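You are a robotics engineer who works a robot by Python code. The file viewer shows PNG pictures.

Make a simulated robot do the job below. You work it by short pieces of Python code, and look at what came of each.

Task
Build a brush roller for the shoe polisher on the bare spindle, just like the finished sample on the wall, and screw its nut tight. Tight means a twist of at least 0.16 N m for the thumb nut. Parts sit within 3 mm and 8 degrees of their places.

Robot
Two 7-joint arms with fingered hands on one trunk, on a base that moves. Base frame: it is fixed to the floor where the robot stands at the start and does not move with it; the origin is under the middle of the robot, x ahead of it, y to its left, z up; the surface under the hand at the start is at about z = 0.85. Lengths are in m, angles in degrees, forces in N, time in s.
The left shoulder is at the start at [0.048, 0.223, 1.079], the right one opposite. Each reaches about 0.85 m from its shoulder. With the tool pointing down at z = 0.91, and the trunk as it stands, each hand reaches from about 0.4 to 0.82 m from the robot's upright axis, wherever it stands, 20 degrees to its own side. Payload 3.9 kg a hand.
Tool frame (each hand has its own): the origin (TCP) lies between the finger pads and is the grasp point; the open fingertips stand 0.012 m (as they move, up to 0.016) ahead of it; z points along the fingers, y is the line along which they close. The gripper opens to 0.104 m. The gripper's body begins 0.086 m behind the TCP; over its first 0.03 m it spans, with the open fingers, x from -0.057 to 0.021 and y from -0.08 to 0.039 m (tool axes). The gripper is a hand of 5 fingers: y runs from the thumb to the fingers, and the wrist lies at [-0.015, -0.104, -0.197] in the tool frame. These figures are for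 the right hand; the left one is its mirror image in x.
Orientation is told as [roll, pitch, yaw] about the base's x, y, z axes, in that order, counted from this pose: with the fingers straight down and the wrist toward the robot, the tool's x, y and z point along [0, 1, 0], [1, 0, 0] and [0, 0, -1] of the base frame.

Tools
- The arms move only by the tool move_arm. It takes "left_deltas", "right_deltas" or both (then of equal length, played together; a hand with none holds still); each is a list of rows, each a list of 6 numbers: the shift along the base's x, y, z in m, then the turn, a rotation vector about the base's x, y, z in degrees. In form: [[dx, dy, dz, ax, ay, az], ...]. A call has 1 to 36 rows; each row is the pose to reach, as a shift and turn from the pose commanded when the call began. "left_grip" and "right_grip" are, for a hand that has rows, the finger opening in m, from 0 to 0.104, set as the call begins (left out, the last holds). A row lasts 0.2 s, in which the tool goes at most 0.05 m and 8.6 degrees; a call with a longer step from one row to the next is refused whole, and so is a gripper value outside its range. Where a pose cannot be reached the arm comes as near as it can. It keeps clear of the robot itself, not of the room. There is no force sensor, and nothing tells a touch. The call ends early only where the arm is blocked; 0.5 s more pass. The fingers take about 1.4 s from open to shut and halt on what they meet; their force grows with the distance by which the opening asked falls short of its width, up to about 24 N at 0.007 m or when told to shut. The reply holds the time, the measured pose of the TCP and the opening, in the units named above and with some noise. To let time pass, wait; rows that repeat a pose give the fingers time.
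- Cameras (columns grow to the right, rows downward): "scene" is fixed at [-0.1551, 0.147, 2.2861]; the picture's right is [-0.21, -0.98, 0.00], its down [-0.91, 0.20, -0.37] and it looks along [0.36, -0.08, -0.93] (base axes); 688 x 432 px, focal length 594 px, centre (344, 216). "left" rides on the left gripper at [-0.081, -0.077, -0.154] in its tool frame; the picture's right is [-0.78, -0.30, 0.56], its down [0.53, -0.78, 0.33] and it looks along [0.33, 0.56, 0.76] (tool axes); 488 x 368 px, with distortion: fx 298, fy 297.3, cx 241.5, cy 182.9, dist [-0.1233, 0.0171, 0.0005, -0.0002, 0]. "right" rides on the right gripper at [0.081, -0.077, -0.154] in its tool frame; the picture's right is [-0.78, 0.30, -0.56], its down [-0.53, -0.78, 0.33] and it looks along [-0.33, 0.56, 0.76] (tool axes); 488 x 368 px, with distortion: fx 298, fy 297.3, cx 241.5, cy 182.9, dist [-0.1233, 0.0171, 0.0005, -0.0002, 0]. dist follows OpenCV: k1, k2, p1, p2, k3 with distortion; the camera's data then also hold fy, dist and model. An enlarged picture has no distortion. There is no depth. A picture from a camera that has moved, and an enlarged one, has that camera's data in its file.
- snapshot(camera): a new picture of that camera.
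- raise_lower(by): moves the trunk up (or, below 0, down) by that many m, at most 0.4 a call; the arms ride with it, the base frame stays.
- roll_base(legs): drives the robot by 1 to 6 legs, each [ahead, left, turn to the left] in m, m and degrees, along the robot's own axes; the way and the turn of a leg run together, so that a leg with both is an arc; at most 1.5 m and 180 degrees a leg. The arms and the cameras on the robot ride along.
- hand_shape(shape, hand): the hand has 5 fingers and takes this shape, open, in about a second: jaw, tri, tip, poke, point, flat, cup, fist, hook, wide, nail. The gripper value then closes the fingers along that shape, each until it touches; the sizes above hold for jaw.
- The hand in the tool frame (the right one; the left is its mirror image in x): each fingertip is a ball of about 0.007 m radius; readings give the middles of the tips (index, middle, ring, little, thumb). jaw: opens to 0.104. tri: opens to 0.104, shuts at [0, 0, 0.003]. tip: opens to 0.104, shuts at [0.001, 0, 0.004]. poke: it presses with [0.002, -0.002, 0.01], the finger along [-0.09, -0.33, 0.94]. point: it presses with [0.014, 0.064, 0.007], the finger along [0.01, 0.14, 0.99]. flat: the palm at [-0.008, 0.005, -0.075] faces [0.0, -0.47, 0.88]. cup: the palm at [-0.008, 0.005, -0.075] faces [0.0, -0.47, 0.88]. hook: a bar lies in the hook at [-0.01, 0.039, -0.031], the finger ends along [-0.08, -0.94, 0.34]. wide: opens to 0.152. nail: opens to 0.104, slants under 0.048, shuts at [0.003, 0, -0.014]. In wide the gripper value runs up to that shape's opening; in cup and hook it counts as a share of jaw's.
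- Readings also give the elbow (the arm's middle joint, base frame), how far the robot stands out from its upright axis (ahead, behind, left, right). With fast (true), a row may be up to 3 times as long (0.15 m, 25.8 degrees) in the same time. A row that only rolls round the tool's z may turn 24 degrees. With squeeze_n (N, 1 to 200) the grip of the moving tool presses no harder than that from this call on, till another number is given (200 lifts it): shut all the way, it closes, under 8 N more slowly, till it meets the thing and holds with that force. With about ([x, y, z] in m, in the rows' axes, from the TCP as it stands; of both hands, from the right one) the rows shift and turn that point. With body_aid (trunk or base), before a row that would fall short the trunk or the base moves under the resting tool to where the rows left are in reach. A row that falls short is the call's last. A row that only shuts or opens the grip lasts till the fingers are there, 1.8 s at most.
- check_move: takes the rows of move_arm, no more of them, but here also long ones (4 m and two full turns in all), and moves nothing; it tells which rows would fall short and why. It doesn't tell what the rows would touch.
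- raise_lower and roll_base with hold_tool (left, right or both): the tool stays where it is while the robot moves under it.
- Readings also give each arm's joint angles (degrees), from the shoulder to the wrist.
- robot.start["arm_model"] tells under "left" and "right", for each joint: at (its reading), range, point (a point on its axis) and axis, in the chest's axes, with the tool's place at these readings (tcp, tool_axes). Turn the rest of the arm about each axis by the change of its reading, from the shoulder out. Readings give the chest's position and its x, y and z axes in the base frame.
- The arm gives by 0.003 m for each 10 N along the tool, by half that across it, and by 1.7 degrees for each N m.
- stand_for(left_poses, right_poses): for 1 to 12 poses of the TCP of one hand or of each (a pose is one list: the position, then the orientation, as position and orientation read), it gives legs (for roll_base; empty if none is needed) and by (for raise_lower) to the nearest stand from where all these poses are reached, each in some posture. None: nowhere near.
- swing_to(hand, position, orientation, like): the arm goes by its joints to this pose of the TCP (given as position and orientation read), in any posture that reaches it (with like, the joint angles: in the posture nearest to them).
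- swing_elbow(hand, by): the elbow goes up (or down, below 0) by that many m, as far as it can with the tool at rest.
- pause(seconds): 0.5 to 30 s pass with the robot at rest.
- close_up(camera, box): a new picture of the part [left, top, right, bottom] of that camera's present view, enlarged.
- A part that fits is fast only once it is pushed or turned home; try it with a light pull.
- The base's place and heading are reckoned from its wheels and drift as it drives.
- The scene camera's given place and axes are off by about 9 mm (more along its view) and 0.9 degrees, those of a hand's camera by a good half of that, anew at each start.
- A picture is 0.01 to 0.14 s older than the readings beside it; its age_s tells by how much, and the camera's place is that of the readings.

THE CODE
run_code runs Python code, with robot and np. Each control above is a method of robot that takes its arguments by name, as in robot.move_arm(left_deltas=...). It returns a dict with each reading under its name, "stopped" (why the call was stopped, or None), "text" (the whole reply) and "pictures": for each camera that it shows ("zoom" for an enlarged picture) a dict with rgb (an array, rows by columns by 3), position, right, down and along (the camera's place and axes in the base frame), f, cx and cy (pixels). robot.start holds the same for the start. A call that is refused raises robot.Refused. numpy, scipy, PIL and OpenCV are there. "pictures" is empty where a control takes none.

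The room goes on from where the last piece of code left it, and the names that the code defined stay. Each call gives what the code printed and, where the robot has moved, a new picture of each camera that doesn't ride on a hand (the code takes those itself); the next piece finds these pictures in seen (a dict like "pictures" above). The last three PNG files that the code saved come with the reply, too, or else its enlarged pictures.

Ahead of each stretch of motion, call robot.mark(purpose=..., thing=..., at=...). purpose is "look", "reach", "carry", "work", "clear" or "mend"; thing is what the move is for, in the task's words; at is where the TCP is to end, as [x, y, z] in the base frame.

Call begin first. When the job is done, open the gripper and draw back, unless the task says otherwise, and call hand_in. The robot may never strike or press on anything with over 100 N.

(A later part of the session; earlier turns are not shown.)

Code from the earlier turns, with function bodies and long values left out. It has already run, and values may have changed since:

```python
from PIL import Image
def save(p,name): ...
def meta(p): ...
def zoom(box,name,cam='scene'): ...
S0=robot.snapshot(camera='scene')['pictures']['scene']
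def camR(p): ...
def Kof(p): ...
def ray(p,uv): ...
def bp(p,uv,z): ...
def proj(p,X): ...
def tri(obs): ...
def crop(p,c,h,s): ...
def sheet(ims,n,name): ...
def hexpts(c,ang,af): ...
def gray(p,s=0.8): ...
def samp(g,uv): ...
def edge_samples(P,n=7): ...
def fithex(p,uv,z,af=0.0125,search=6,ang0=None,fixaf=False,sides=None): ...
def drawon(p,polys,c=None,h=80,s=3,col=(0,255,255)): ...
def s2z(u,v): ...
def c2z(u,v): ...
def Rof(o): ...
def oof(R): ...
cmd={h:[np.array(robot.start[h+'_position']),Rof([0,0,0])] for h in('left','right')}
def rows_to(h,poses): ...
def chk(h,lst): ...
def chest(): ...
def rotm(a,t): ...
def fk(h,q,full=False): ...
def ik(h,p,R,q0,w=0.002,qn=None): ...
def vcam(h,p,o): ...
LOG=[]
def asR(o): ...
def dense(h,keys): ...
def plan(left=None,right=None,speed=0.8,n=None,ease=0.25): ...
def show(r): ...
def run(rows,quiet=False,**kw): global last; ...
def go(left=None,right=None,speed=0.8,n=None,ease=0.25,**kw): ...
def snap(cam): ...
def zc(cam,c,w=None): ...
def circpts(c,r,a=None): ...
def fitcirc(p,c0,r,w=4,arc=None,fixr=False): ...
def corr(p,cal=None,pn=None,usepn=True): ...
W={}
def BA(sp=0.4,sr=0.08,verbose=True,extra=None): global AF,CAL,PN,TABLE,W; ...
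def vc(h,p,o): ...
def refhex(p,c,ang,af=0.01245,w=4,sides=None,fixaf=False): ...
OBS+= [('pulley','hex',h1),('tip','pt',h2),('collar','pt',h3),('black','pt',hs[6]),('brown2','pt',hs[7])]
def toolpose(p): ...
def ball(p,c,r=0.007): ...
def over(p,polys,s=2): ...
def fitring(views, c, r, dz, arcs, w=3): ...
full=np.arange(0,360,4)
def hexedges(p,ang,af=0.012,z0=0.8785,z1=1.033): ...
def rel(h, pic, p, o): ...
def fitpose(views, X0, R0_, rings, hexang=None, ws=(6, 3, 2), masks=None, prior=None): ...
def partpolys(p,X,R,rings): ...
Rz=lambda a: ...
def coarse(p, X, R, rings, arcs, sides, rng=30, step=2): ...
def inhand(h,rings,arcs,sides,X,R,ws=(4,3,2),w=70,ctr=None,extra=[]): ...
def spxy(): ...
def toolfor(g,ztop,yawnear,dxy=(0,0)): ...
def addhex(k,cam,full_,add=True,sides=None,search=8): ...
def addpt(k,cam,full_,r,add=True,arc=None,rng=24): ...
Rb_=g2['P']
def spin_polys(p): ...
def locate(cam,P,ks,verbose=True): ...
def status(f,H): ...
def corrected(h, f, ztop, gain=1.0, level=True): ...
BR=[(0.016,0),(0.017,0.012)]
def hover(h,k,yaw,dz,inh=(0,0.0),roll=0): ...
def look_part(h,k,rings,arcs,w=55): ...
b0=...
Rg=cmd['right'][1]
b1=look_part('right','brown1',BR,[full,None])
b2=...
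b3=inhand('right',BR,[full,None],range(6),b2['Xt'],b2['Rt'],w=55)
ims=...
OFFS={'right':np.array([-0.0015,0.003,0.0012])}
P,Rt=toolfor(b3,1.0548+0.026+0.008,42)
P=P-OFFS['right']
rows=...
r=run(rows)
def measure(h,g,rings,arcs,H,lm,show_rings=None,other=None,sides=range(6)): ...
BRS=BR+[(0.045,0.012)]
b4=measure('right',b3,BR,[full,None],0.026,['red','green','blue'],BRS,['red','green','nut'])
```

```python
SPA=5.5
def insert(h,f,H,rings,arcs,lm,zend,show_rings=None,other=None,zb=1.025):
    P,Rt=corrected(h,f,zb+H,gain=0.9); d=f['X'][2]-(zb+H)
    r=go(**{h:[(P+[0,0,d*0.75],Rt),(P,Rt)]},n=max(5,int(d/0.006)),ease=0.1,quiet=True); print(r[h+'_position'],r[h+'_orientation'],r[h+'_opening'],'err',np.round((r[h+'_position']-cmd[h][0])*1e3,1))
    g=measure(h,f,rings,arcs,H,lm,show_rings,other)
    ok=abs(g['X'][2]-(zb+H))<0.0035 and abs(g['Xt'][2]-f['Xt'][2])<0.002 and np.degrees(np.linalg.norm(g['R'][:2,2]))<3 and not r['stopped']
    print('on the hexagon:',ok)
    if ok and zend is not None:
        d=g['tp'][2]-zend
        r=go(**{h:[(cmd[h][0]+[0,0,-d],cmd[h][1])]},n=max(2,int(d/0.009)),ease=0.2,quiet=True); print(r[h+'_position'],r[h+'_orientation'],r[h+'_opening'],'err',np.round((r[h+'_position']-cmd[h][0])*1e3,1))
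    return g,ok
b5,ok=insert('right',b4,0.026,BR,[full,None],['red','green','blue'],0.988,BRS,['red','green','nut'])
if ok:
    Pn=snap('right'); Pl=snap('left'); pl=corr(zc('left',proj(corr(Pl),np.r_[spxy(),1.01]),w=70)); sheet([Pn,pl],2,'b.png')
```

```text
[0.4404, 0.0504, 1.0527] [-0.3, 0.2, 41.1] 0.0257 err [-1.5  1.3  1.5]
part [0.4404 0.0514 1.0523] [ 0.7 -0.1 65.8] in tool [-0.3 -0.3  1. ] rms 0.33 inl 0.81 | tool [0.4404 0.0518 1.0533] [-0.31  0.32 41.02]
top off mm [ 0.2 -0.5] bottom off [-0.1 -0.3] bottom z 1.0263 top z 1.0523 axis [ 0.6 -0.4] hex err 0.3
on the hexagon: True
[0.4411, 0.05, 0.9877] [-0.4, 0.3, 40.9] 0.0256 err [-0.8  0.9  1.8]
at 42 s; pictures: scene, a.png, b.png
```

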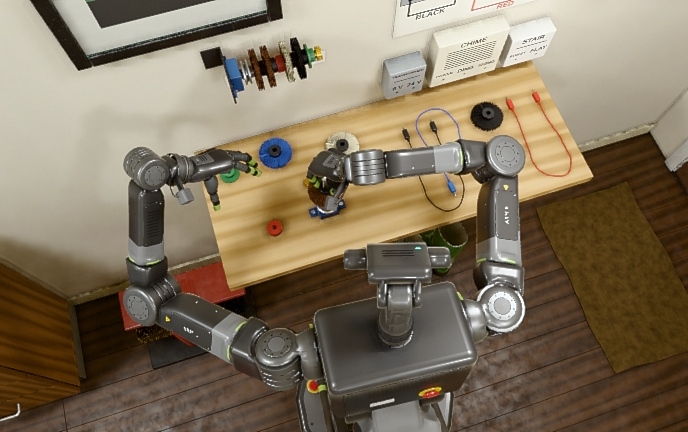

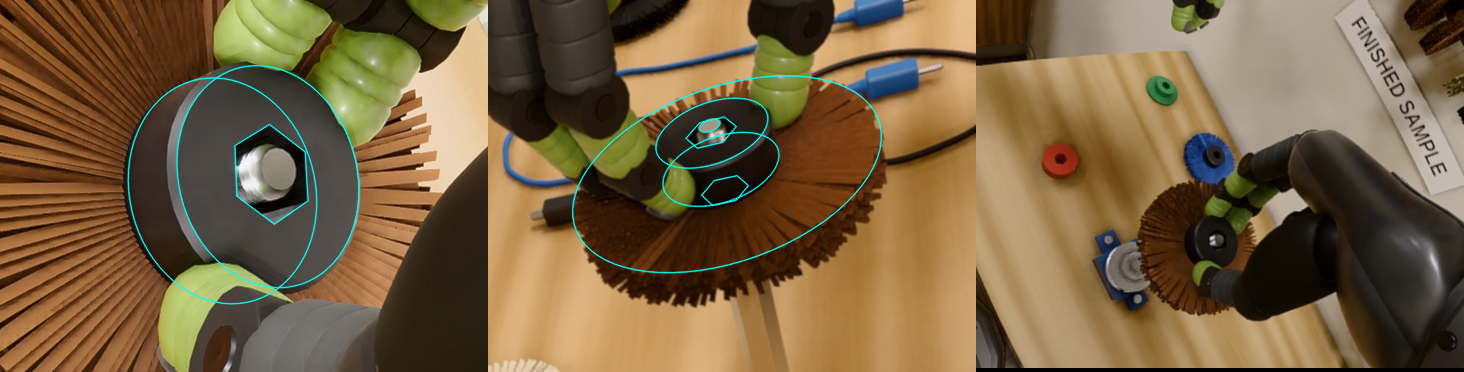

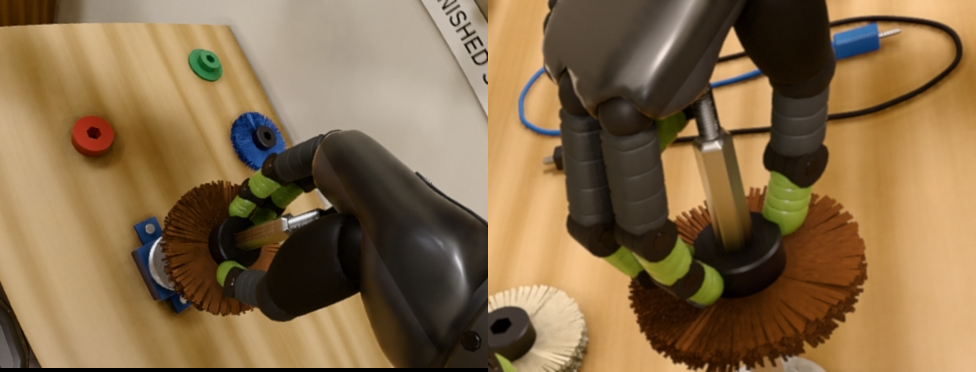

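```python
robot.mark(purpose='clear',thing='first brown brush: let it slide onto the pulley',at=[0.441,0.051,0.988])
r=run({'right_deltas':[[0]*6]},right_grip=0.047,quiet=True); print(r['right_opening'])
def stack_check(cam,ztop,rings,w=50):
    Pl=snap(cam); pl=corr(zc(cam,proj(corr(Pl),np.r_[spxy(),ztop-0.01]),w=w)); return over(pl,partpolys(pl,np.r_[spxy(),ztop],Rz(SPA),rings),1)
im0=stack_check('left',0.8783+0.022+0.026,BRS)
p0=cmd['right'][0]; R0c=cmd['right'][1]; ex=R0c[:,0]
P,Rg=hover('right','brown2',-27,0.02,(0,-0.0005))
robot.mark(purpose='reach',thing='second brown brush',at=[0.483,-0.456,0.875])
rows=plan(right=[(p0-0.03*ex+[0,0,0.012],R0c),(p0+[0.04,-0.09,0.015],Rof([0,0,33])),([0.485,-0.33,0.97],[0,0,-12]),(P+[0,0.012,0.025],Rof([0,0,-26])),(P,Rg)],speed=0.85)
t=robot.check_move(**rows)['text']; print(t[:100],len(rows['right_deltas']))
if 'every row' in t:
    r=run(rows); print(r['right_fingertips'])
    b0=look_part('right','brown2',BR,[full,None]); sheet([im0,b0['im'],b0['P']],3,'a.png')
```

```text
0.0467
every row is in reach
right fingertips at the last pose, as now bent (base frame): [[0.515, -0.462,  17
left [0.4396, 0.2524, 1.071] [-17.8, -8.1, -60.0] open 0.1039 err mm [-0.4  2.4  1. ] q [74.5, 51.5, -22.0, 94.3, 110.8, -102.1, -8.2]
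right [0.4828, -0.4572, 0.8951] [-0.1, 0.2, -27.1] open 0.0467 err mm [-1.6  0.5  0.2] q [85.2, 83.0, -73.7, 111.1, -120.8, 73.5, -121.7]
t 48.1 stopped None base [-0.0022, 0.0003, -0.1] chest [0.0089, -0.0005, 1.0839]
[[0.0093, 0.0297, 0.0038], [-0.0092, 0.0314, 0.0042], [-0.0251, -0.0072, -0.0559], [-0.0359, -0.0079, -0.0623], [-0.0006, -0.0317, 0.0031]]
brown2 free fit [ 0.4828 -0.4564  0.8735] [-0.6  0.3 56.2] rms 0.29 on plane [ 0.4824 -0.4549  0.8759] 56.1 moved [-0.8  1.1  0. ] | in tool free [-0.5  0.8 20.6] plane [ 0.6 -0.3 18.2]
at 48 s; pictures: scene, a.png
```

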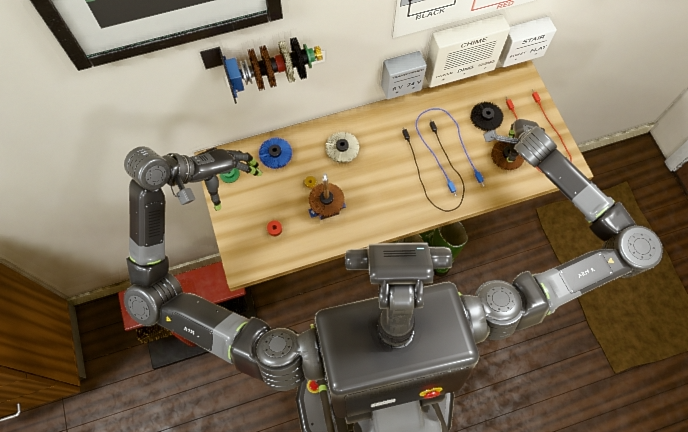

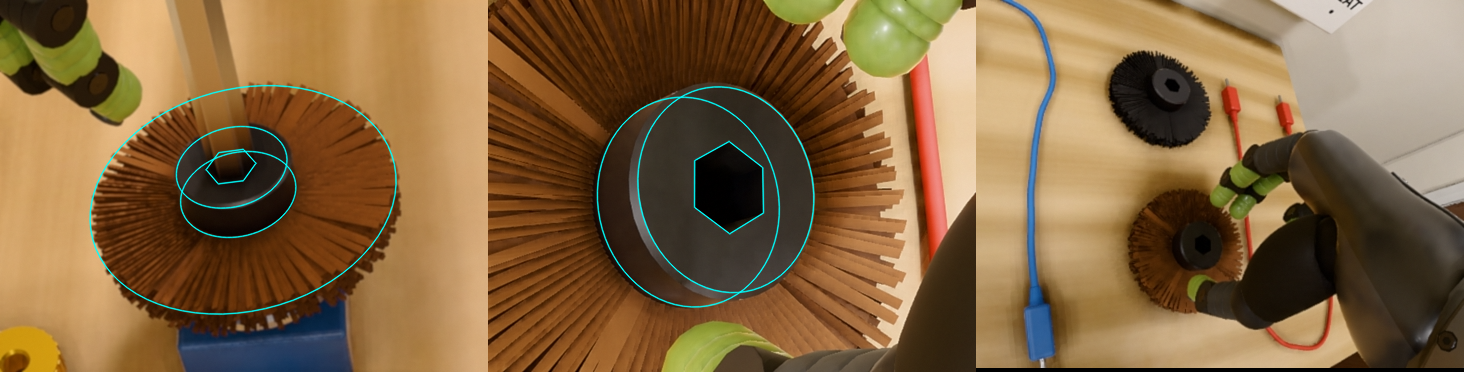

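```python
def pick(h,k,f,rings,arcs,ztool,squeeze=14,lift=0.03,xy=(-0.0006,0.0),ldir=(0,0),sides=range(6)):
    Rg=cmd[h][1]; d=np.r_[f['Xt'][:2]-xy,f['Xt'][2]-ztool+0.0012]
    r=go(**{h:[(cmd[h][0]+f['tR']@d,Rg)]},n=3,quiet=True)
    a=look_part(h,k,rings,arcs); print(r[h+'_position'],r[h+'_orientation'],'err',np.round((r[h+'_position']-cmd[h][0])*1e3,1))
    if np.linalg.norm(a['Xt'][:2])>0.004 or a['Xt'][2]>ztool+0.0018 or a['rms']>0.6:
        sheet([a['im'],a['P']],2,'a.png'); print('NOT CLOSED'); return a,False
    r=run({h+'_deltas':[[0]*6]},quiet=True,**{h+'_grip':0.0},squeeze_n=squeeze); print('open',r[h+'_opening'])
    return a,True
def lift(h,a,rings,arcs,d=(0,0,0.03),sides=range(6)):
    p0=cmd[h][0]; rows={h+'_deltas':[list(np.r_[np.array(d)*s,0,0,0]) for s in(0.03,0.3,0.7,1.0)]}
    r=run(rows,quiet=True); print('open',r[h+'_opening'],r[h+'_fingertips'])
    b=inhand(h,rings,arcs,sides,a['Xt'],a['Rt'],w=55); sheet([a['im'],b['im']],2,'a.png'); return b
b1,ok=pick('right','brown2',b0,BR,[full,None],0.0003)
if ok:
    robot.mark(purpose='carry',thing='second brown brush onto the spindle',at=[0.44,0.052,0.99])
    b3=lift('right',b1,BR,[full,None],(0,0.002,0.03))
```

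```text
brown2 free fit [ 0.4838 -0.4571  0.8743] [-0.5  0.6 56.3] rms 0.32 on plane [ 0.4834 -0.4559  0.8759] 56.2 moved [0.2 0.1 0. ] | in tool free [-1.2 -0.   1.2] plane [-0.3 -0.9 -0.4]
[0.4833, -0.4554, 0.8756] [0.0, 0.0, -27.0] err [-1.8  2.5  2.2]
open 0.0332
open 0.0275 [[0.0089, 0.0192, 0.0045], [-0.008, 0.0188, 0.0044], [-0.0246, -0.0072, -0.0637], [-0.036, -0.0067, -0.0698], [0.0002, -0.0231, 0.0032]]
part [ 0.4839 -0.453   0.9025] [-0.1  1.  57.4] in tool [-0.8 -0.8  0.7] rms 0.31 inl 0.81 | tool [ 0.485  -0.4527  0.9032] [  0.04   0.18 -27.02]
at 51 s; pictures: scene, a.png
```

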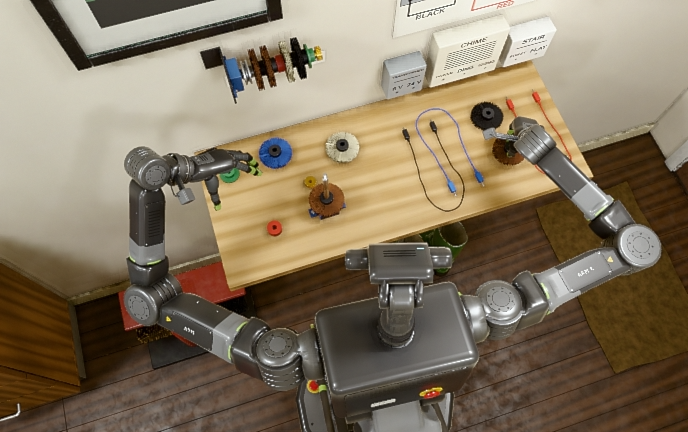

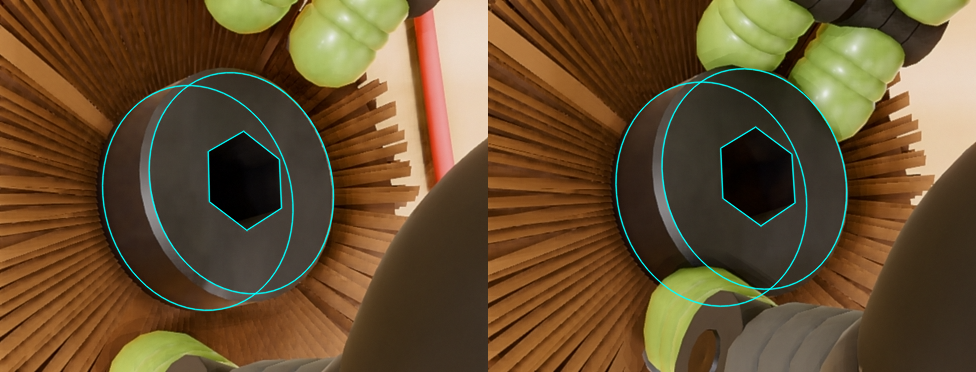

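```python
P,Rt=toolfor(b3,1.0548+0.026+0.008,42); P=P-OFFS['right']; print(P,oof(Rt))
rows=plan(right=[([0.482,-0.40,0.98],[0,0,-17]),([0.458,-0.15,1.095],[0,0,22]),(P+[0.002,-0.02,0.008],Rz(-2)@Rt),(P,Rt)],speed=0.85)
t=robot.check_move(**rows)['text']; print(t[:60],len(rows['right_deltas']))
if 'every row' in t:
    r=run(rows)
    b4=measure('right',b3,BR,[full,None],0.026,['red','green','blue'],BRS,['red','green','nut'])
```

```text
[0.4418 0.0501 1.0883] [ 1.071   0.1918 41.0389]
every row is in reach
right fingertips at the last pose, as  18
left [0.439, 0.2541, 1.0703] [-17.9, -8.2, -59.9] open 0.1039 err mm [-1.   4.1  0.3] q [74.7, 51.5, -21.9, 94.5, 110.9, -102.1, -8.0]
right [0.4406, 0.0505, 1.0913] [1.2, 0.1, 41.1] open 0.0275 err mm [-1.2  0.4  3. ] q [112.1, 18.5, -67.5, 101.3, -95.9, 86.3, -135.4]
t 56.3 stopped None base [-0.0022, 0.0003, -0.1] chest [0.0109, 0.0009, 1.0839]
part [0.4396 0.0507 1.0899] [ -0.1  -0.7 125.8] in tool [-0.8 -0.7  0.7] rms 0.26 inl 0.89 | tool [0.4395 0.0518 1.0906] [ 1.09  0.23 41.  ]
top off mm [-0.6 -1.2] bottom off [-0.7 -0.9] bottom z 1.0639 top z 1.0899 axis [ 0.3 -0.6] hex err 0.3
at 56 s; pictures: scene, a.png
```

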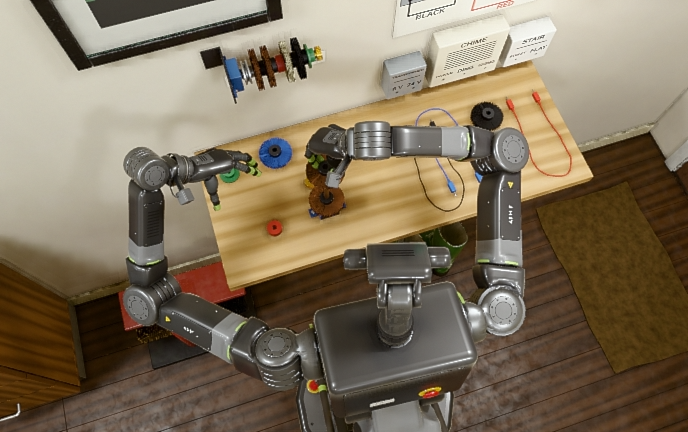

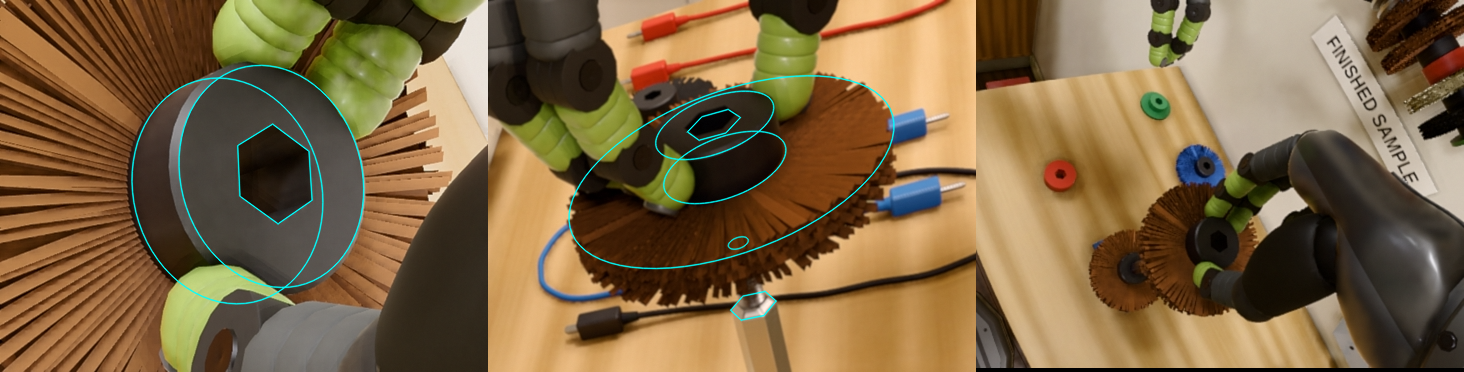

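```python
b5,ok=insert('right',b4,0.026,BR,[full,None],['red','green','blue'],0.988,BRS,['red','green','nut'])
if ok:
    robot.mark(purpose='clear',thing='second brown brush: let it slide onto the first',at=[0.441,0.051,0.988])
    r=run({'right_deltas':[[0]*6]},right_grip=0.047,quiet=True); print(r['right_opening'])
    im0=stack_check('left',0.8783+0.022+0.052,BRS); Pn=snap('right'); sheet([im0,Pn],2,'b.png')
```

```text
[0.4406, 0.0522, 1.0519] [0.6, 0.5, 40.5] 0.0275 err [-1.8  1.   2.5]
part [0.4401 0.0525 1.0504] [  0.2  -0.2 125.3] in tool [-0.9 -0.8  0.8] rms 0.28 inl 0.87 | tool [0.4401 0.0537 1.0511] [ 0.4   0.58 40.52]
top off mm [-0.1  0.6] bottom off [-0.2  0.6] bottom z 1.0244 top z 1.0504 axis [ 0.2 -0.1] hex err -0.2
on the hexagon: True
[0.4406, 0.0529, 0.9861] [0.6, 0.6, 40.5] 0.027 err [-1.8  1.7 -0.2]
0.0464
at 61 s; pictures: scene, a.png, b.png
```

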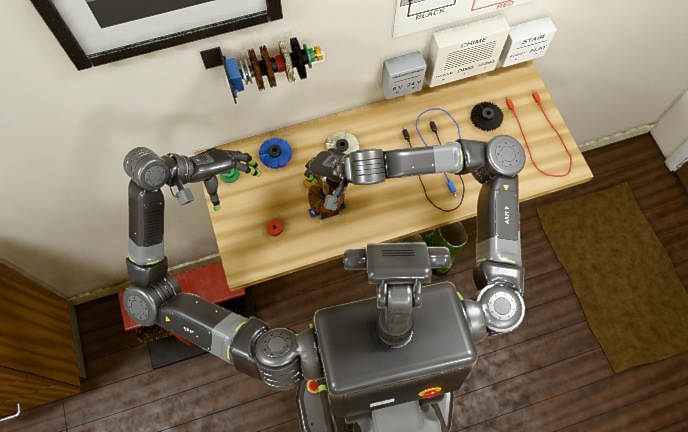

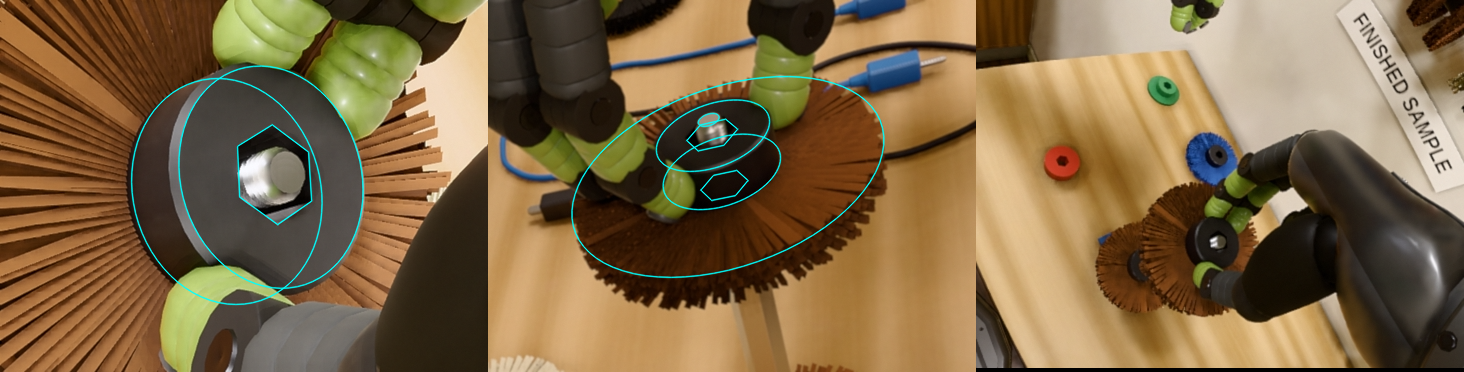

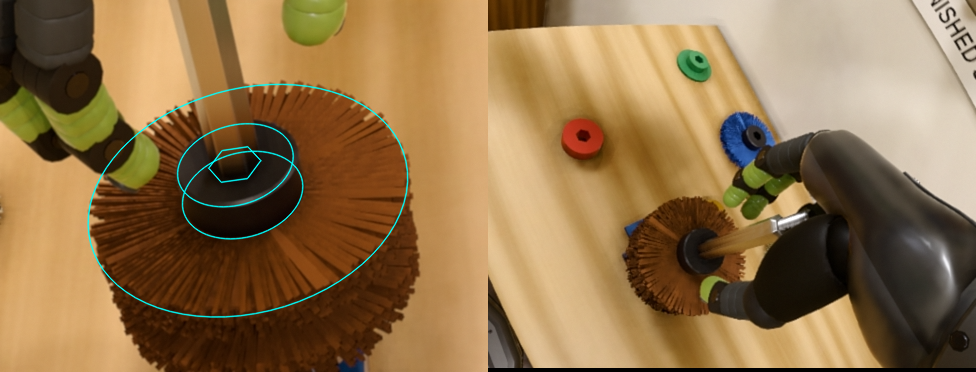

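```python
vs=[]
for k,ty,h in OBS:
    if k=='red':
        p=corr(h['p'].get('raw',h['p'])); vs.append((p,bp(p,h['uv'],W['red'][2]*1e-3)))
print('red',fitring(vs[1:],None,0.018,0,[full]*len(vs),w=8))
vs=[]
for k,ty,h in OBS:
    if k=='green':
        p=corr(h['p'].get('raw',h['p'])); vs.append((p,bp(p,h['uv'],W['green'][2]*1e-3)))
gt=fitring(vs,None,0.015,0,[full]*len(vs),w=5); gf=fitring(vs,None,0.026,0.0105,[full]*len(vs),w=6); print('green',gt,gf)
sheet([over(p,[proj(p,circpts(c-[0,0,x[1]],x[0])) for x in (gt,gf)],1) for p,c in vs[1:]],2,'b.png')
p0=cmd['right'][0]; R0c=cmd['right'][1]; ex=R0c[:,0]
P,Rg=hover('left','red',-30,0.02,(0,-0.0005))
rows=plan(right=[(p0-0.03*ex+[0,0,0.012],R0c),([0.54,-0.15,0.99],Rof([0,0,35]))],left=[(P+[0.006,0.015,0.05],Rof([-3,-1,-33])),(P,Rg)],speed=0.7)
t=robot.check_move(**rows)['text']; print(t[:400],len(rows['right_deltas']))
```

```text
red [0.019  0.0001]
green [0.015  0.0001] [0.027  0.0122]
every row is in reach
left fingertips at the last pose, as now bent (base frame): [[0.46, 0.161, 0.883], [0.47, 0.176, 0.882], [0.479, 0.19, 0.886], [0.484, 0.204, 0.905], [0.362, 0.225, 0.884]]
right fingertips at the last pose, as now bent (base frame): [[0.559, -0.125, 0.987], [0.568, -0.138, 0.987], [0.548, -0.173, 1.047], [0.553, -0.183, 1.053], [0.513, -0.167, 0.988]] 9
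at 61 s; pictures: scene, b.png
```

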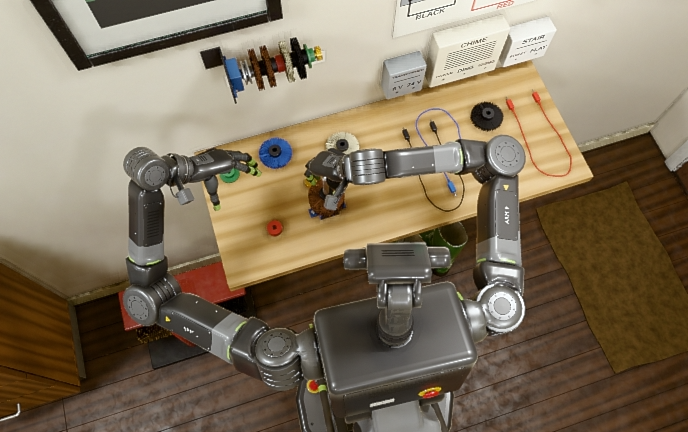

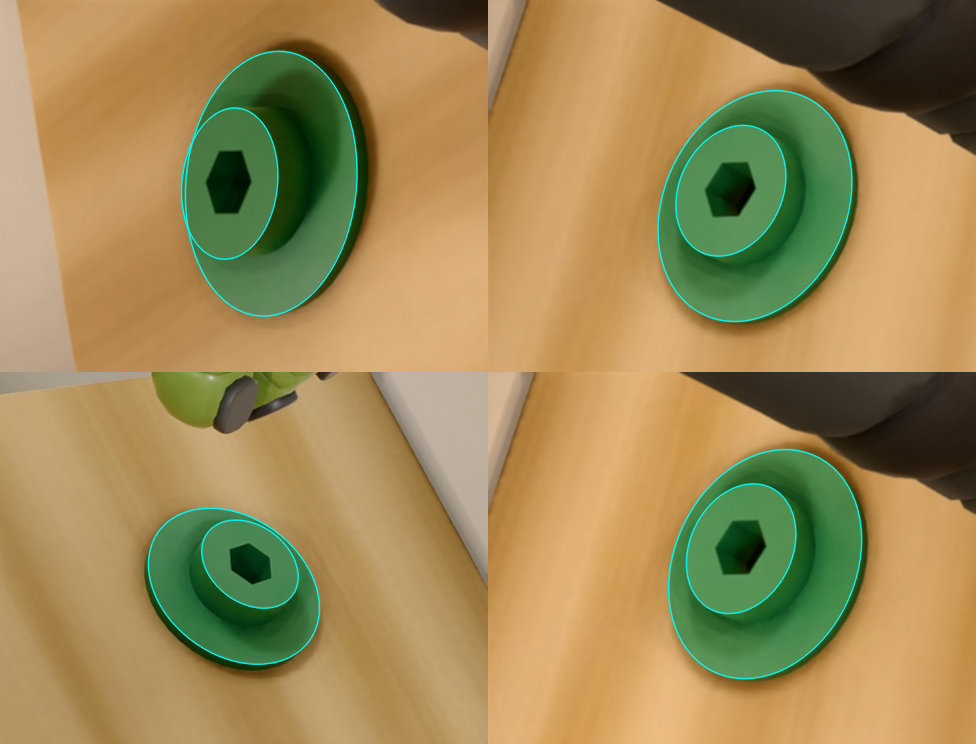

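```python
RED=[(0.019,0)]; GRN=[(0.015,0),(0.027,0.012)]
robot.mark(purpose='reach',thing='red spacer (left hand); the right hand draws back toward the white brush',at=[0.4127,0.195,0.863])
r=robot.hand_shape(shape='tri',hand='left'); last=r; LOG.append(r)
r=run(rows,left_grip=0.052); print(r['left_fingertips'])
b0=look_part('left','red',RED,[full]); tips=b0['tp']+np.array(r['left_fingertips'])@b0['tR'].T
sheet([over(b0['p'],partpolys(b0['p'],b0['X'],b0['R'],RED)+[ball(b0['p'],t) for t in tips[[0,1,4]]],1),b0['P']],2,'a.png')
```

```text
left [0.4138, 0.196, 0.8857] [0.0, 0.2, -30.0] open 0.051 err mm [-0.4  2.2  1.4] q [51.7, 58.4, -35.0, 134.1, 63.4, -83.1, 29.8]
right [0.539, -0.1479, 0.9916] [0.1, 0.1, 35.0] open 0.0464 err mm [-1.   2.1  1.6] q [98.8, 46.5, -71.3, 102.0, -98.1, 74.3, -158.8]
t 64.9 stopped None base [-0.0022, 0.0003, -0.1] chest [0.0095, 0.0007, 1.0828]
[[-0.0085, 0.0329, 0.0043], [0.0093, 0.0335, 0.0042], [0.0247, -0.0074, -0.055], [0.0363, -0.0078, -0.0618], [0.0004, -0.0343, 0.0027]]
red free fit [0.413  0.1942 0.8663] [ 0.1  0.2 34.8] rms 0.19 on plane [0.4134 0.1943 0.8658] 35.0 moved [ 0.7 -0.8  0. ] | in tool free [ 0.  -0.5 19.4] plane [ 0.3 -0.3 19.9]
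at 65 s; pictures: scene, a.png
```

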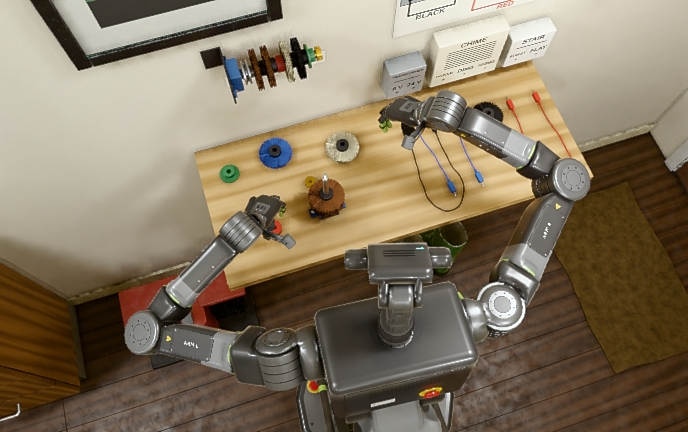

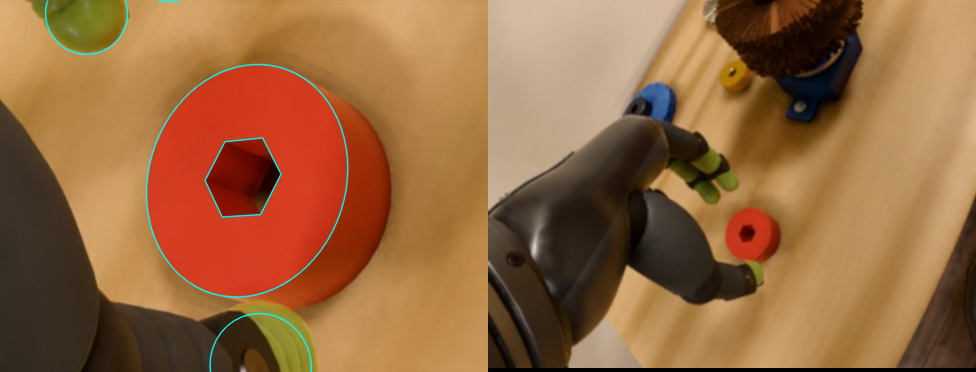

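```python
b1,ok=pick('left','red',b0,RED,[full],-0.0015,xy=(0.0,-0.0005))
if ok:
    robot.mark(purpose='carry',thing='red spacer onto the spindle',at=[0.44,0.052,0.99])
    b3=lift('left',b1,RED,[full],(0,0,0.03))
```

```text
red free fit [0.4124 0.1946 0.866 ] [-0.   0.4 35.1] rms 0.19 on plane [0.4126 0.1947 0.8658] 35.2 moved [-0.1 -0.4  0. ] | in tool free [-0.1 -0.3 -1.9] plane [ 0.  -0.2 -1.6]
[0.4132, 0.1947, 0.8643] [0.0, 0.2, -30.0] err [-0.9  0.8  2.1]
open 0.0327
open 0.0312 [[-0.0093, 0.0216, 0.0042], [0.0089, 0.0214, 0.004], [0.0253, -0.0048, -0.0649], [0.0373, -0.0052, -0.0701], [0.0, -0.0231, 0.0027]]
part [0.4137 0.1942 0.896 ] [ 0.2  0.9 35.5] in tool [-0.2  0.2 -1.8] rms 0.27 inl 0.89 | tool [0.4137 0.1945 0.8941] [  0.05   0.11 -30.01]
at 69 s; pictures: scene, a.png
```

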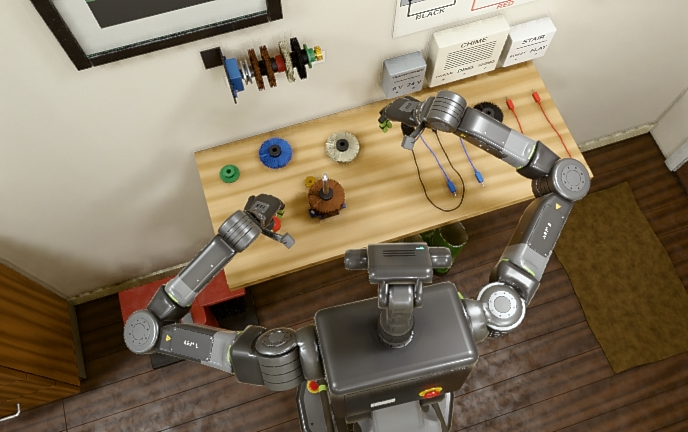

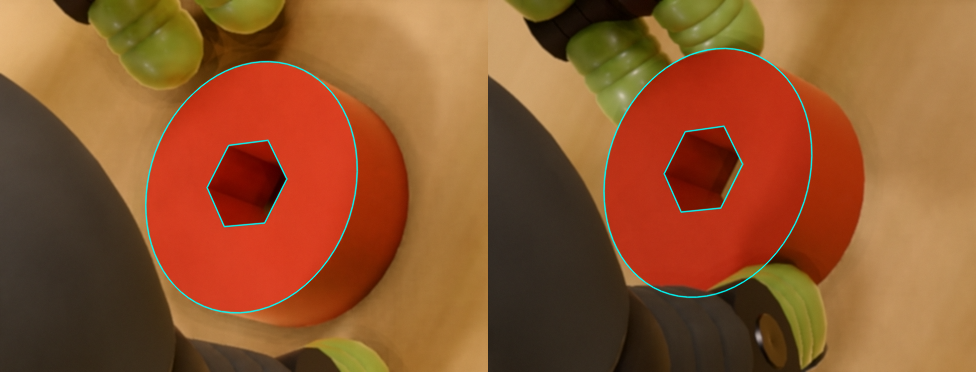

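```python
OFFS['left']=np.array([-0.001,0.0005,0.0012])
P,Rt=toolfor(b3,1.0548+0.016+0.008,-60); P=P-OFFS['left']; print(P,oof(Rt))
rows=plan(left=[([0.418,0.18,1.0],[0,0,-41]),([0.432,0.11,1.085],[0,0,-53]),(P+[-0.002,0.012,0.008],Rz(1)@Rt),(P,Rt)],speed=0.75)
t=robot.check_move(**rows)['text']; print(t[:60],len(rows['left_deltas']))
if 'every row' in t:
    r=run(rows)
    b4=measure('left',b3,RED,[full],0.016,['white','nut','blue'],RED,None)
    Pn=b4['P']; a=corr(zc('left',proj(corr(Pn),np.r_[spxy(),1.02]),w=55)); s=corr(zc('scene',proj(corr(S0),np.r_[spxy(),1.06]),w=25))
    R2S=RED+[(0.019,0.016)]
    sheet([over(q,partpolys(q,b4['X'],b4['R'],R2S)+spin_polys(q)+[proj(q,hexpts([*spxy(),0.9525],SPA,0.0125))],1) for q in(a,s)],2,'b.png')
```

```text
[0.4413 0.0517 1.0758] [  0.8288  -0.4431 -60.0217]
every row is in reach
left fingertips at the last pose, as n 10
left [0.44, 0.0531, 1.0784] [0.5, -0.6, -60.0] open 0.0311 err mm [-1.3  1.4  2.6] q [94.0, 29.5, -46.1, 107.5, 88.2, -95.3, 15.2]
right [0.5393, -0.1482, 0.9917] [0.2, 0.1, 35.0] open 0.0464 err mm [-0.7  1.8  1.7] q [98.8, 46.5, -71.3, 102.1, -98.1, 74.4, -158.7]
t 71.1 stopped None base [-0.0022, 0.0003, -0.1] chest [0.0114, -0.0014, 1.0833]
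part [0.4402 0.052  1.0791] [-0.5  0.2  6. ] in tool [-0.1  0.2 -1.8] rms 0.23 inl 0.87 | tool [0.4402 0.0522 1.0773] [  0.68  -0.49 -60.02]
top off mm [-0.   0.1] bottom off [-0.1 -0.1] bottom z 1.0631 top z 1.0791 axis [0.2 0.5] hex err 0.5
at 71 s; pictures: scene, a.png, b.png
```

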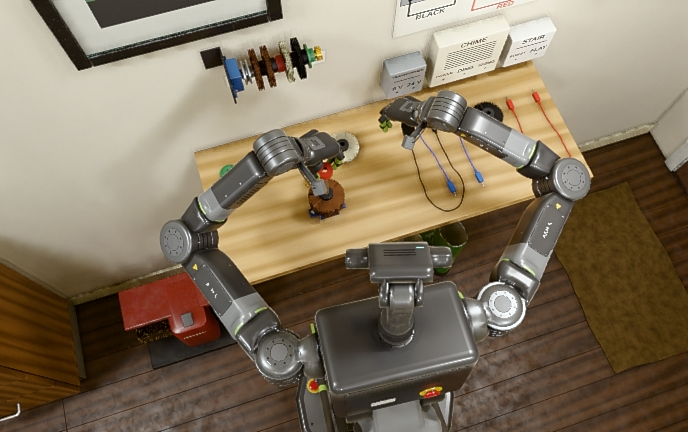

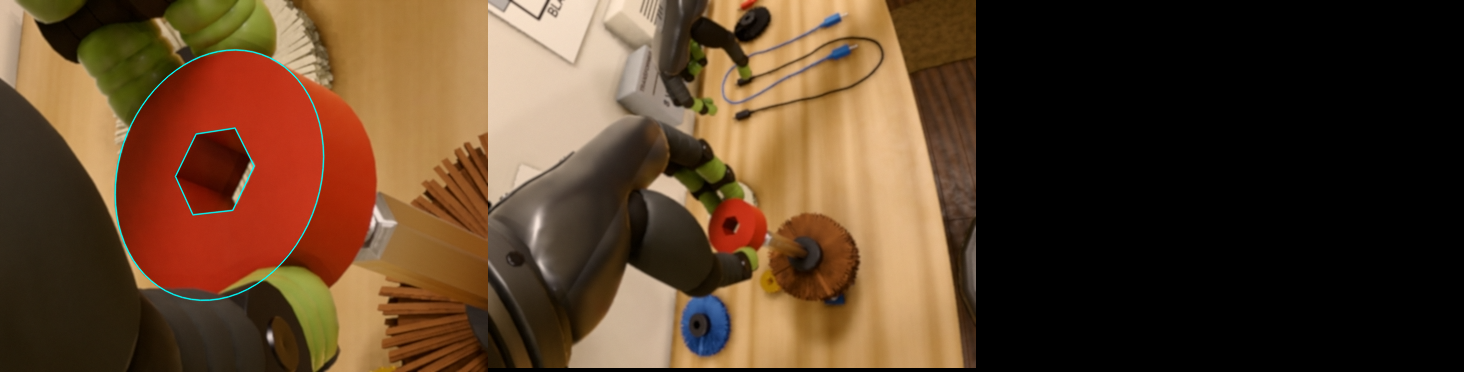

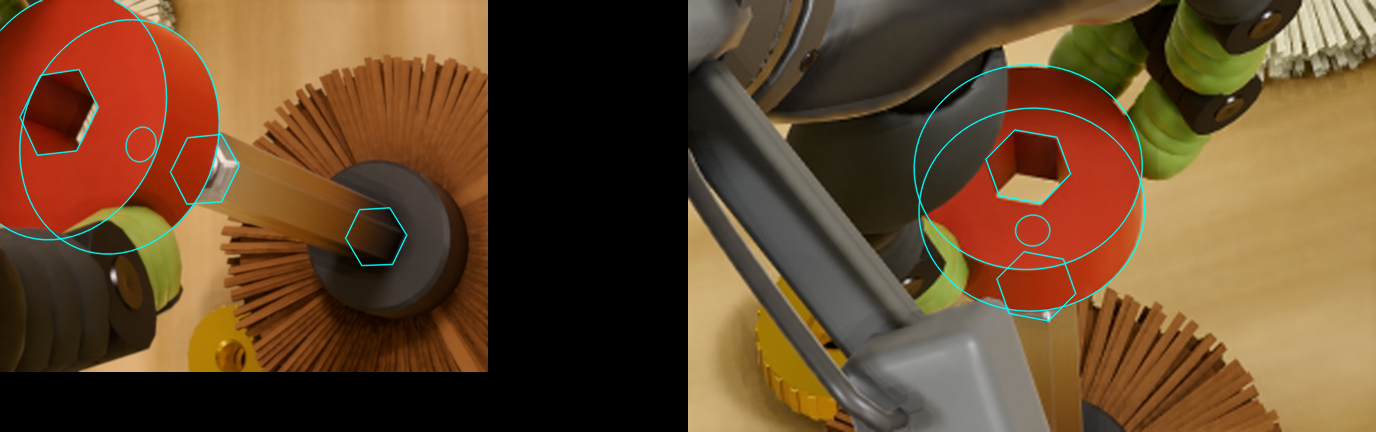

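```python
b5,ok=insert('left',b4,0.016,RED,[full],['nut','blue'],0.987,RED,None)
if ok:
    robot.mark(purpose='clear',thing='red spacer: let it slide onto the brown brush',at=[0.44,0.052,0.987])
    r=run({'left_deltas':[[0]*6]},left_grip=0.05,quiet=True); print(r['left_opening'])
    im0=stack_check('left',0.8783+0.022+0.052+0.016,R2S); Pn=snap('left'); sheet([im0,Pn],2,'b.png')
```

```text
[0.4391, 0.0528, 1.0408] [1.1, 0.0, -60.6] 0.031 err [-2.2  1.2  3.1]
part [0.4402 0.0518 1.0414] [0.2 0.  5.5] in tool [-0.2  0.6 -1.8] rms 0.23 inl 0.79 | tool [0.4401 0.0524 1.0396] [  1.14  -0.05 -60.6 ]
top off mm [ 0.  -0.1] bottom off [ 0.  -0.1] bottom z 1.0254 top z 1.0414 axis [ 0.  -0.2] hex err -0.0
on the hexagon: True
[0.4391, 0.0526, 0.988] [1.1, 0.0, -60.5] 0.0308 err [-2.2  1.   3. ]
0.0496
at 76 s; pictures: scene, a.png, b.png
```

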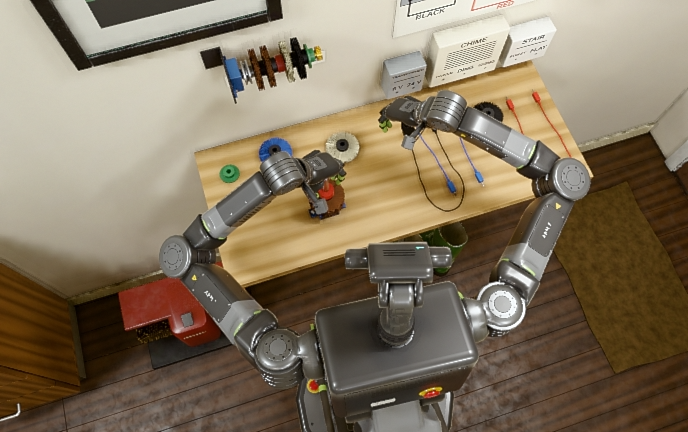

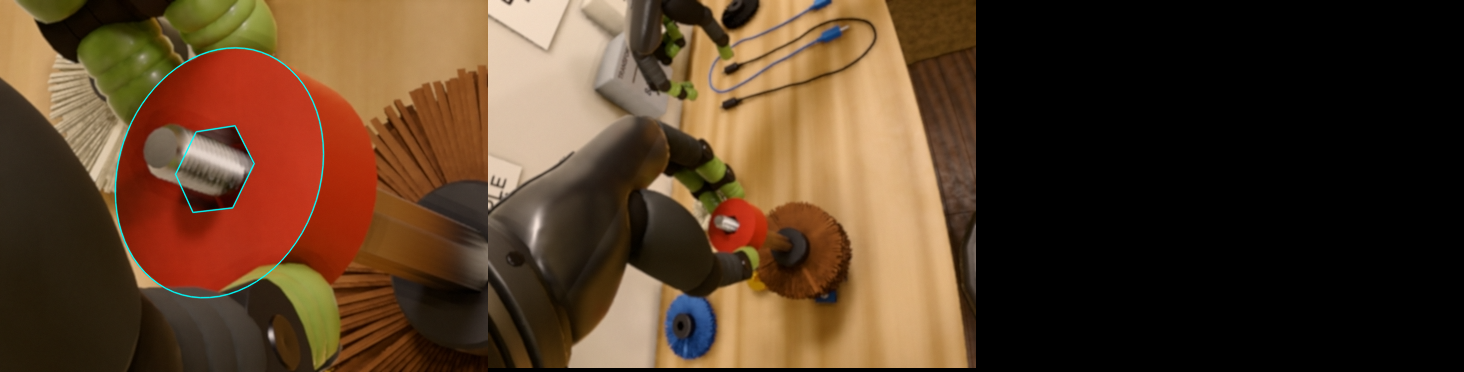

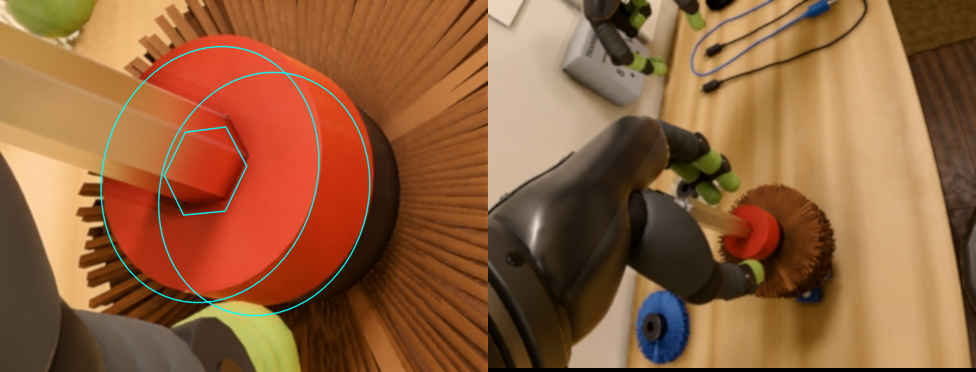

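```python
Sc=corr(S0); print('wall foot',bp(Sc,(300,124),0.85),bp(Sc,(470,81),0.85),bp(Sc,(200,150),0.85))
p0=cmd['left'][0]; R0c=cmd['left'][1]; ex=R0c[:,0]
P,Rg=hover('right','white',38,0.02,(0,-0.0005))
rows=plan(left=[(p0+0.05*ex+[0,0,0.018],R0c),([0.525,0.16,1.005],[0,0,-52]),([0.55,0.255,0.98],[0,0,-42])],right=[(P+[-0.008,-0.02,0.045],Rof([0,0,37.5])),(P,Rg)],speed=0.6)
t=robot.check_move(**rows)['text']; print(t[:60],len(rows['right_deltas']))
robot.mark(purpose='reach',thing='white brush (right hand); the left hand draws back toward the green flange',at=[0.6036,-0.0254,0.875])
if 'every row' in t:
    r=run(rows)
    b0=look_part('right','white',BR,[full,None]); sheet([b0['im'],b0['P'],snap('left')],3,'a.png')
```

```text
wall foot [0.7049 0.0719 0.85  ] [ 0.7364 -0.429   0.85  ] [0.6851 0.3524 0.85  ]
every row is in reach
left fingertips at the last pose, as n 11
left [0.549, 0.2552, 0.9839] [0.0, -0.3, -42.1] open 0.0499 err mm [-1.   0.2  3.9] q [78.7, 50.9, -42.8, 94.5, 82.8, -85.5, -5.7]
right [0.6044, -0.0238, 0.8956] [0.1, 0.2, 38.1] open 0.0464 err mm [-0.4  2.8  0.8] q [91.7, 24.8, -78.2, 83.3, -109.1, 63.8, -158.6]
t 79.2 stopped None base [-0.0022, 0.0003, -0.1] chest [0.011, -0.0003, 1.0839]
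white free fit [ 0.6034 -0.0238  0.8744] [-0.4 -0.3  5.8] rms 0.26 on plane [ 0.6025 -0.0236  0.8758] 5.8 moved [-1.1  1.8  0. ] | in tool free [-1.5 -1.2 20.9] plane [-0.8 -1.9 19.5]
at 79 s; pictures: scene, a.png
```

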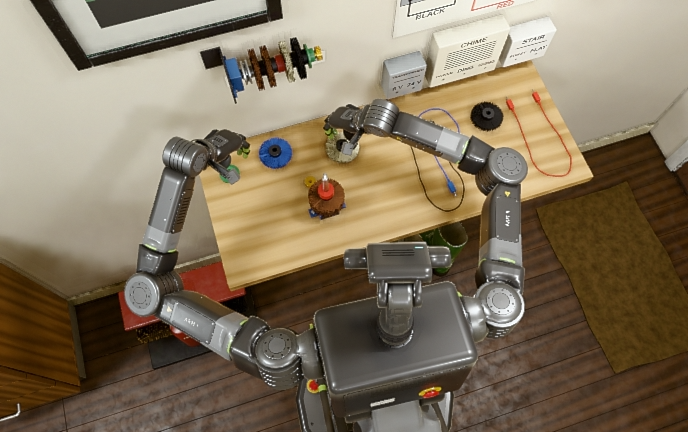

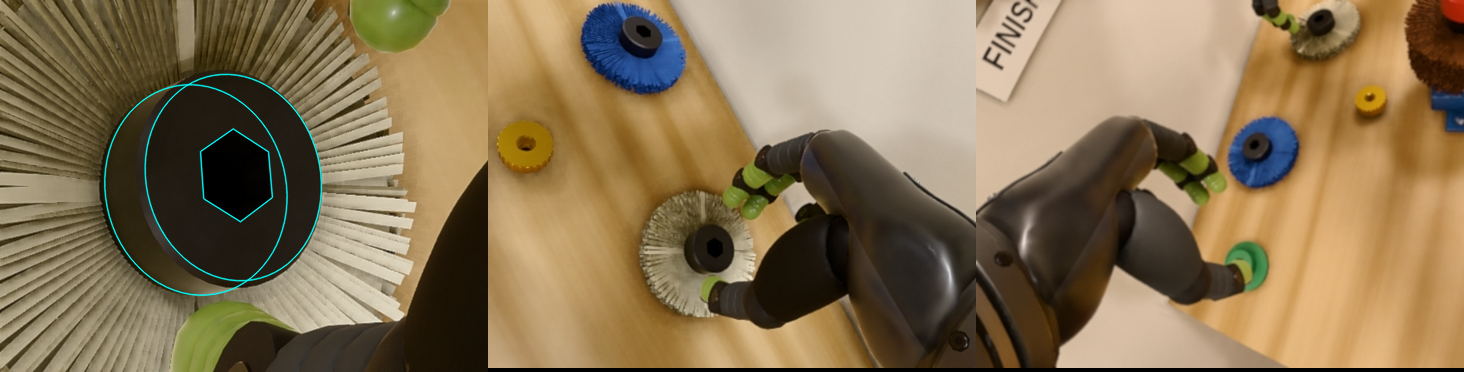

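```python
print('sample red',tri([(Sc,(280.5,63.5)),(corr(Rb_),(447,78))]),'nut',tri([(Sc,(319,53)),(corr(Rb_),(483,174))]),'pulley',tri([(Sc,(246,72)),(corr(Rb_),(398,12))]))
b1,ok=pick('right','white',b0,BR,[full,None],0.0006)
if ok:
    robot.mark(purpose='carry',thing='white brush onto the spindle',at=[0.44,0.052,0.995])
    b3=lift('right',b1,BR,[full,None],(-0.003,0,0.03))
```

```text
sample red (array([0.6424, 0.1043, 1.214 ]), [0.0025, 0.0025]) nut (array([0.6649, 0.0133, 1.1965]), [0.0, 0.0]) pulley (array([0.6392, 0.1805, 1.2099]), [0.0028, 0.0028])
white free fit [ 0.6036 -0.0249  0.8743] [-0.2  0.   5.7] rms 0.24 on plane [ 0.6025 -0.0247  0.8758] 5.8 moved [-1.1  0.7  0. ] | in tool free [0.5 0.5 0.9] plane [ 1.3 -0.2 -0.6]
[0.6042, -0.0268, 0.8766] [0.2, 0.1, 38.1] err [-0.1  1.4  3.3]
open 0.0313
open 0.0245 [[0.0097, 0.0198, 0.0043], [-0.0084, 0.0194, 0.0049], [-0.0251, -0.007, -0.0618], [-0.0356, -0.0084, -0.0669], [-0.0004, -0.022, 0.0032]]
part [ 0.6006 -0.0251  0.9036] [-1.6 -0.9  5.7] in tool [ 0.6 -0.4  0.9] rms 0.37 inl 0.82 | tool [ 0.6013 -0.0253  0.9045] [ 0.12  0.18 38.03]
at 82 s; pictures: scene, a.png
```

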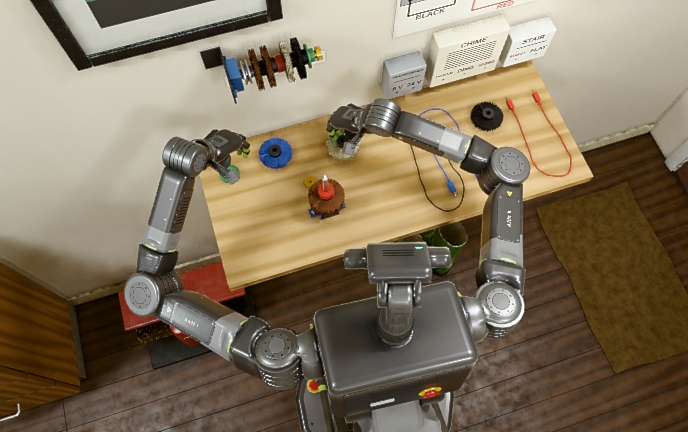

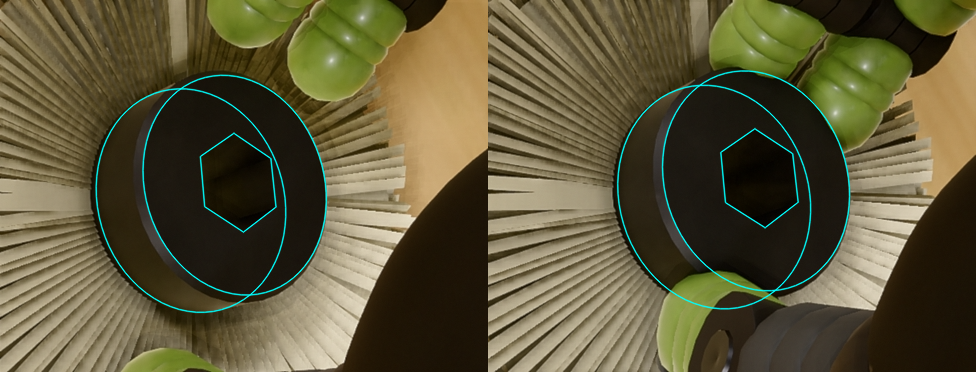

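```python
OFFS['right']=np.array([-0.0018,0.0022,0.0015])
P,Rt=toolfor(b3,1.0548+0.026+0.008,40); P=P-OFFS['right']; print(P,oof(Rt))
rows=plan(right=[([0.565,-0.025,0.99],[0,0,38]),([0.505,-0.005,1.08],[0,0,38]),(P+[0.015,-0.012,0.009],Rt),(P,Rt)],speed=0.75)
t=robot.check_move(**rows)['text']; print(t[:60],len(rows['right_deltas']))
if 'every row' in t:
    r=run(rows)
    b4=measure('right',b3,BR,[full,None],0.026,['green','blue'],BRS,None)
    s=corr(zc('scene',proj(Sc,np.r_[spxy(),1.07]),w=30)); Image.fromarray(over(s,partpolys(s,b4['X'],b4['R'],BRS)+spin_polys(s),1)).save('b.png')
```

```text
[0.4426 0.0495 1.0882] [ 1.9398  0.0505 37.8537]
every row is in reach
right fingertips at the last pose, as  10
left [0.5489, 0.2554, 0.9839] [-0.1, -0.3, -42.1] open 0.0499 err mm [-1.1  0.4  3.9] q [78.8, 50.8, -42.9, 94.4, 82.8, -85.6, -5.7]
right [0.4433, 0.0518, 1.0914] [1.9, 0.1, 38.1] open 0.0245 err mm [0.7 2.3 3.2] q [113.1, 18.5, -68.9, 101.2, -96.0, 85.8, -132.1]
t 84.4 stopped None base [-0.0022, 0.0003, -0.1] chest [0.0092, 0.0021, 1.0842]
part [0.441  0.0534 1.0902] [0.2 0.3 5.9] in tool [ 0.7 -0.4  0.6] rms 0.35 inl 0.82 | tool [0.4418 0.0531 1.0908] [ 2.    0.31 38.  ]
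top off mm [0.9 1.4] bottom off [0.7 1.5] bottom z 1.0642 top z 1.0902 axis [ 0.3 -0.2] hex err 0.4
at 84 s; pictures: scene, a.png, b.png
```

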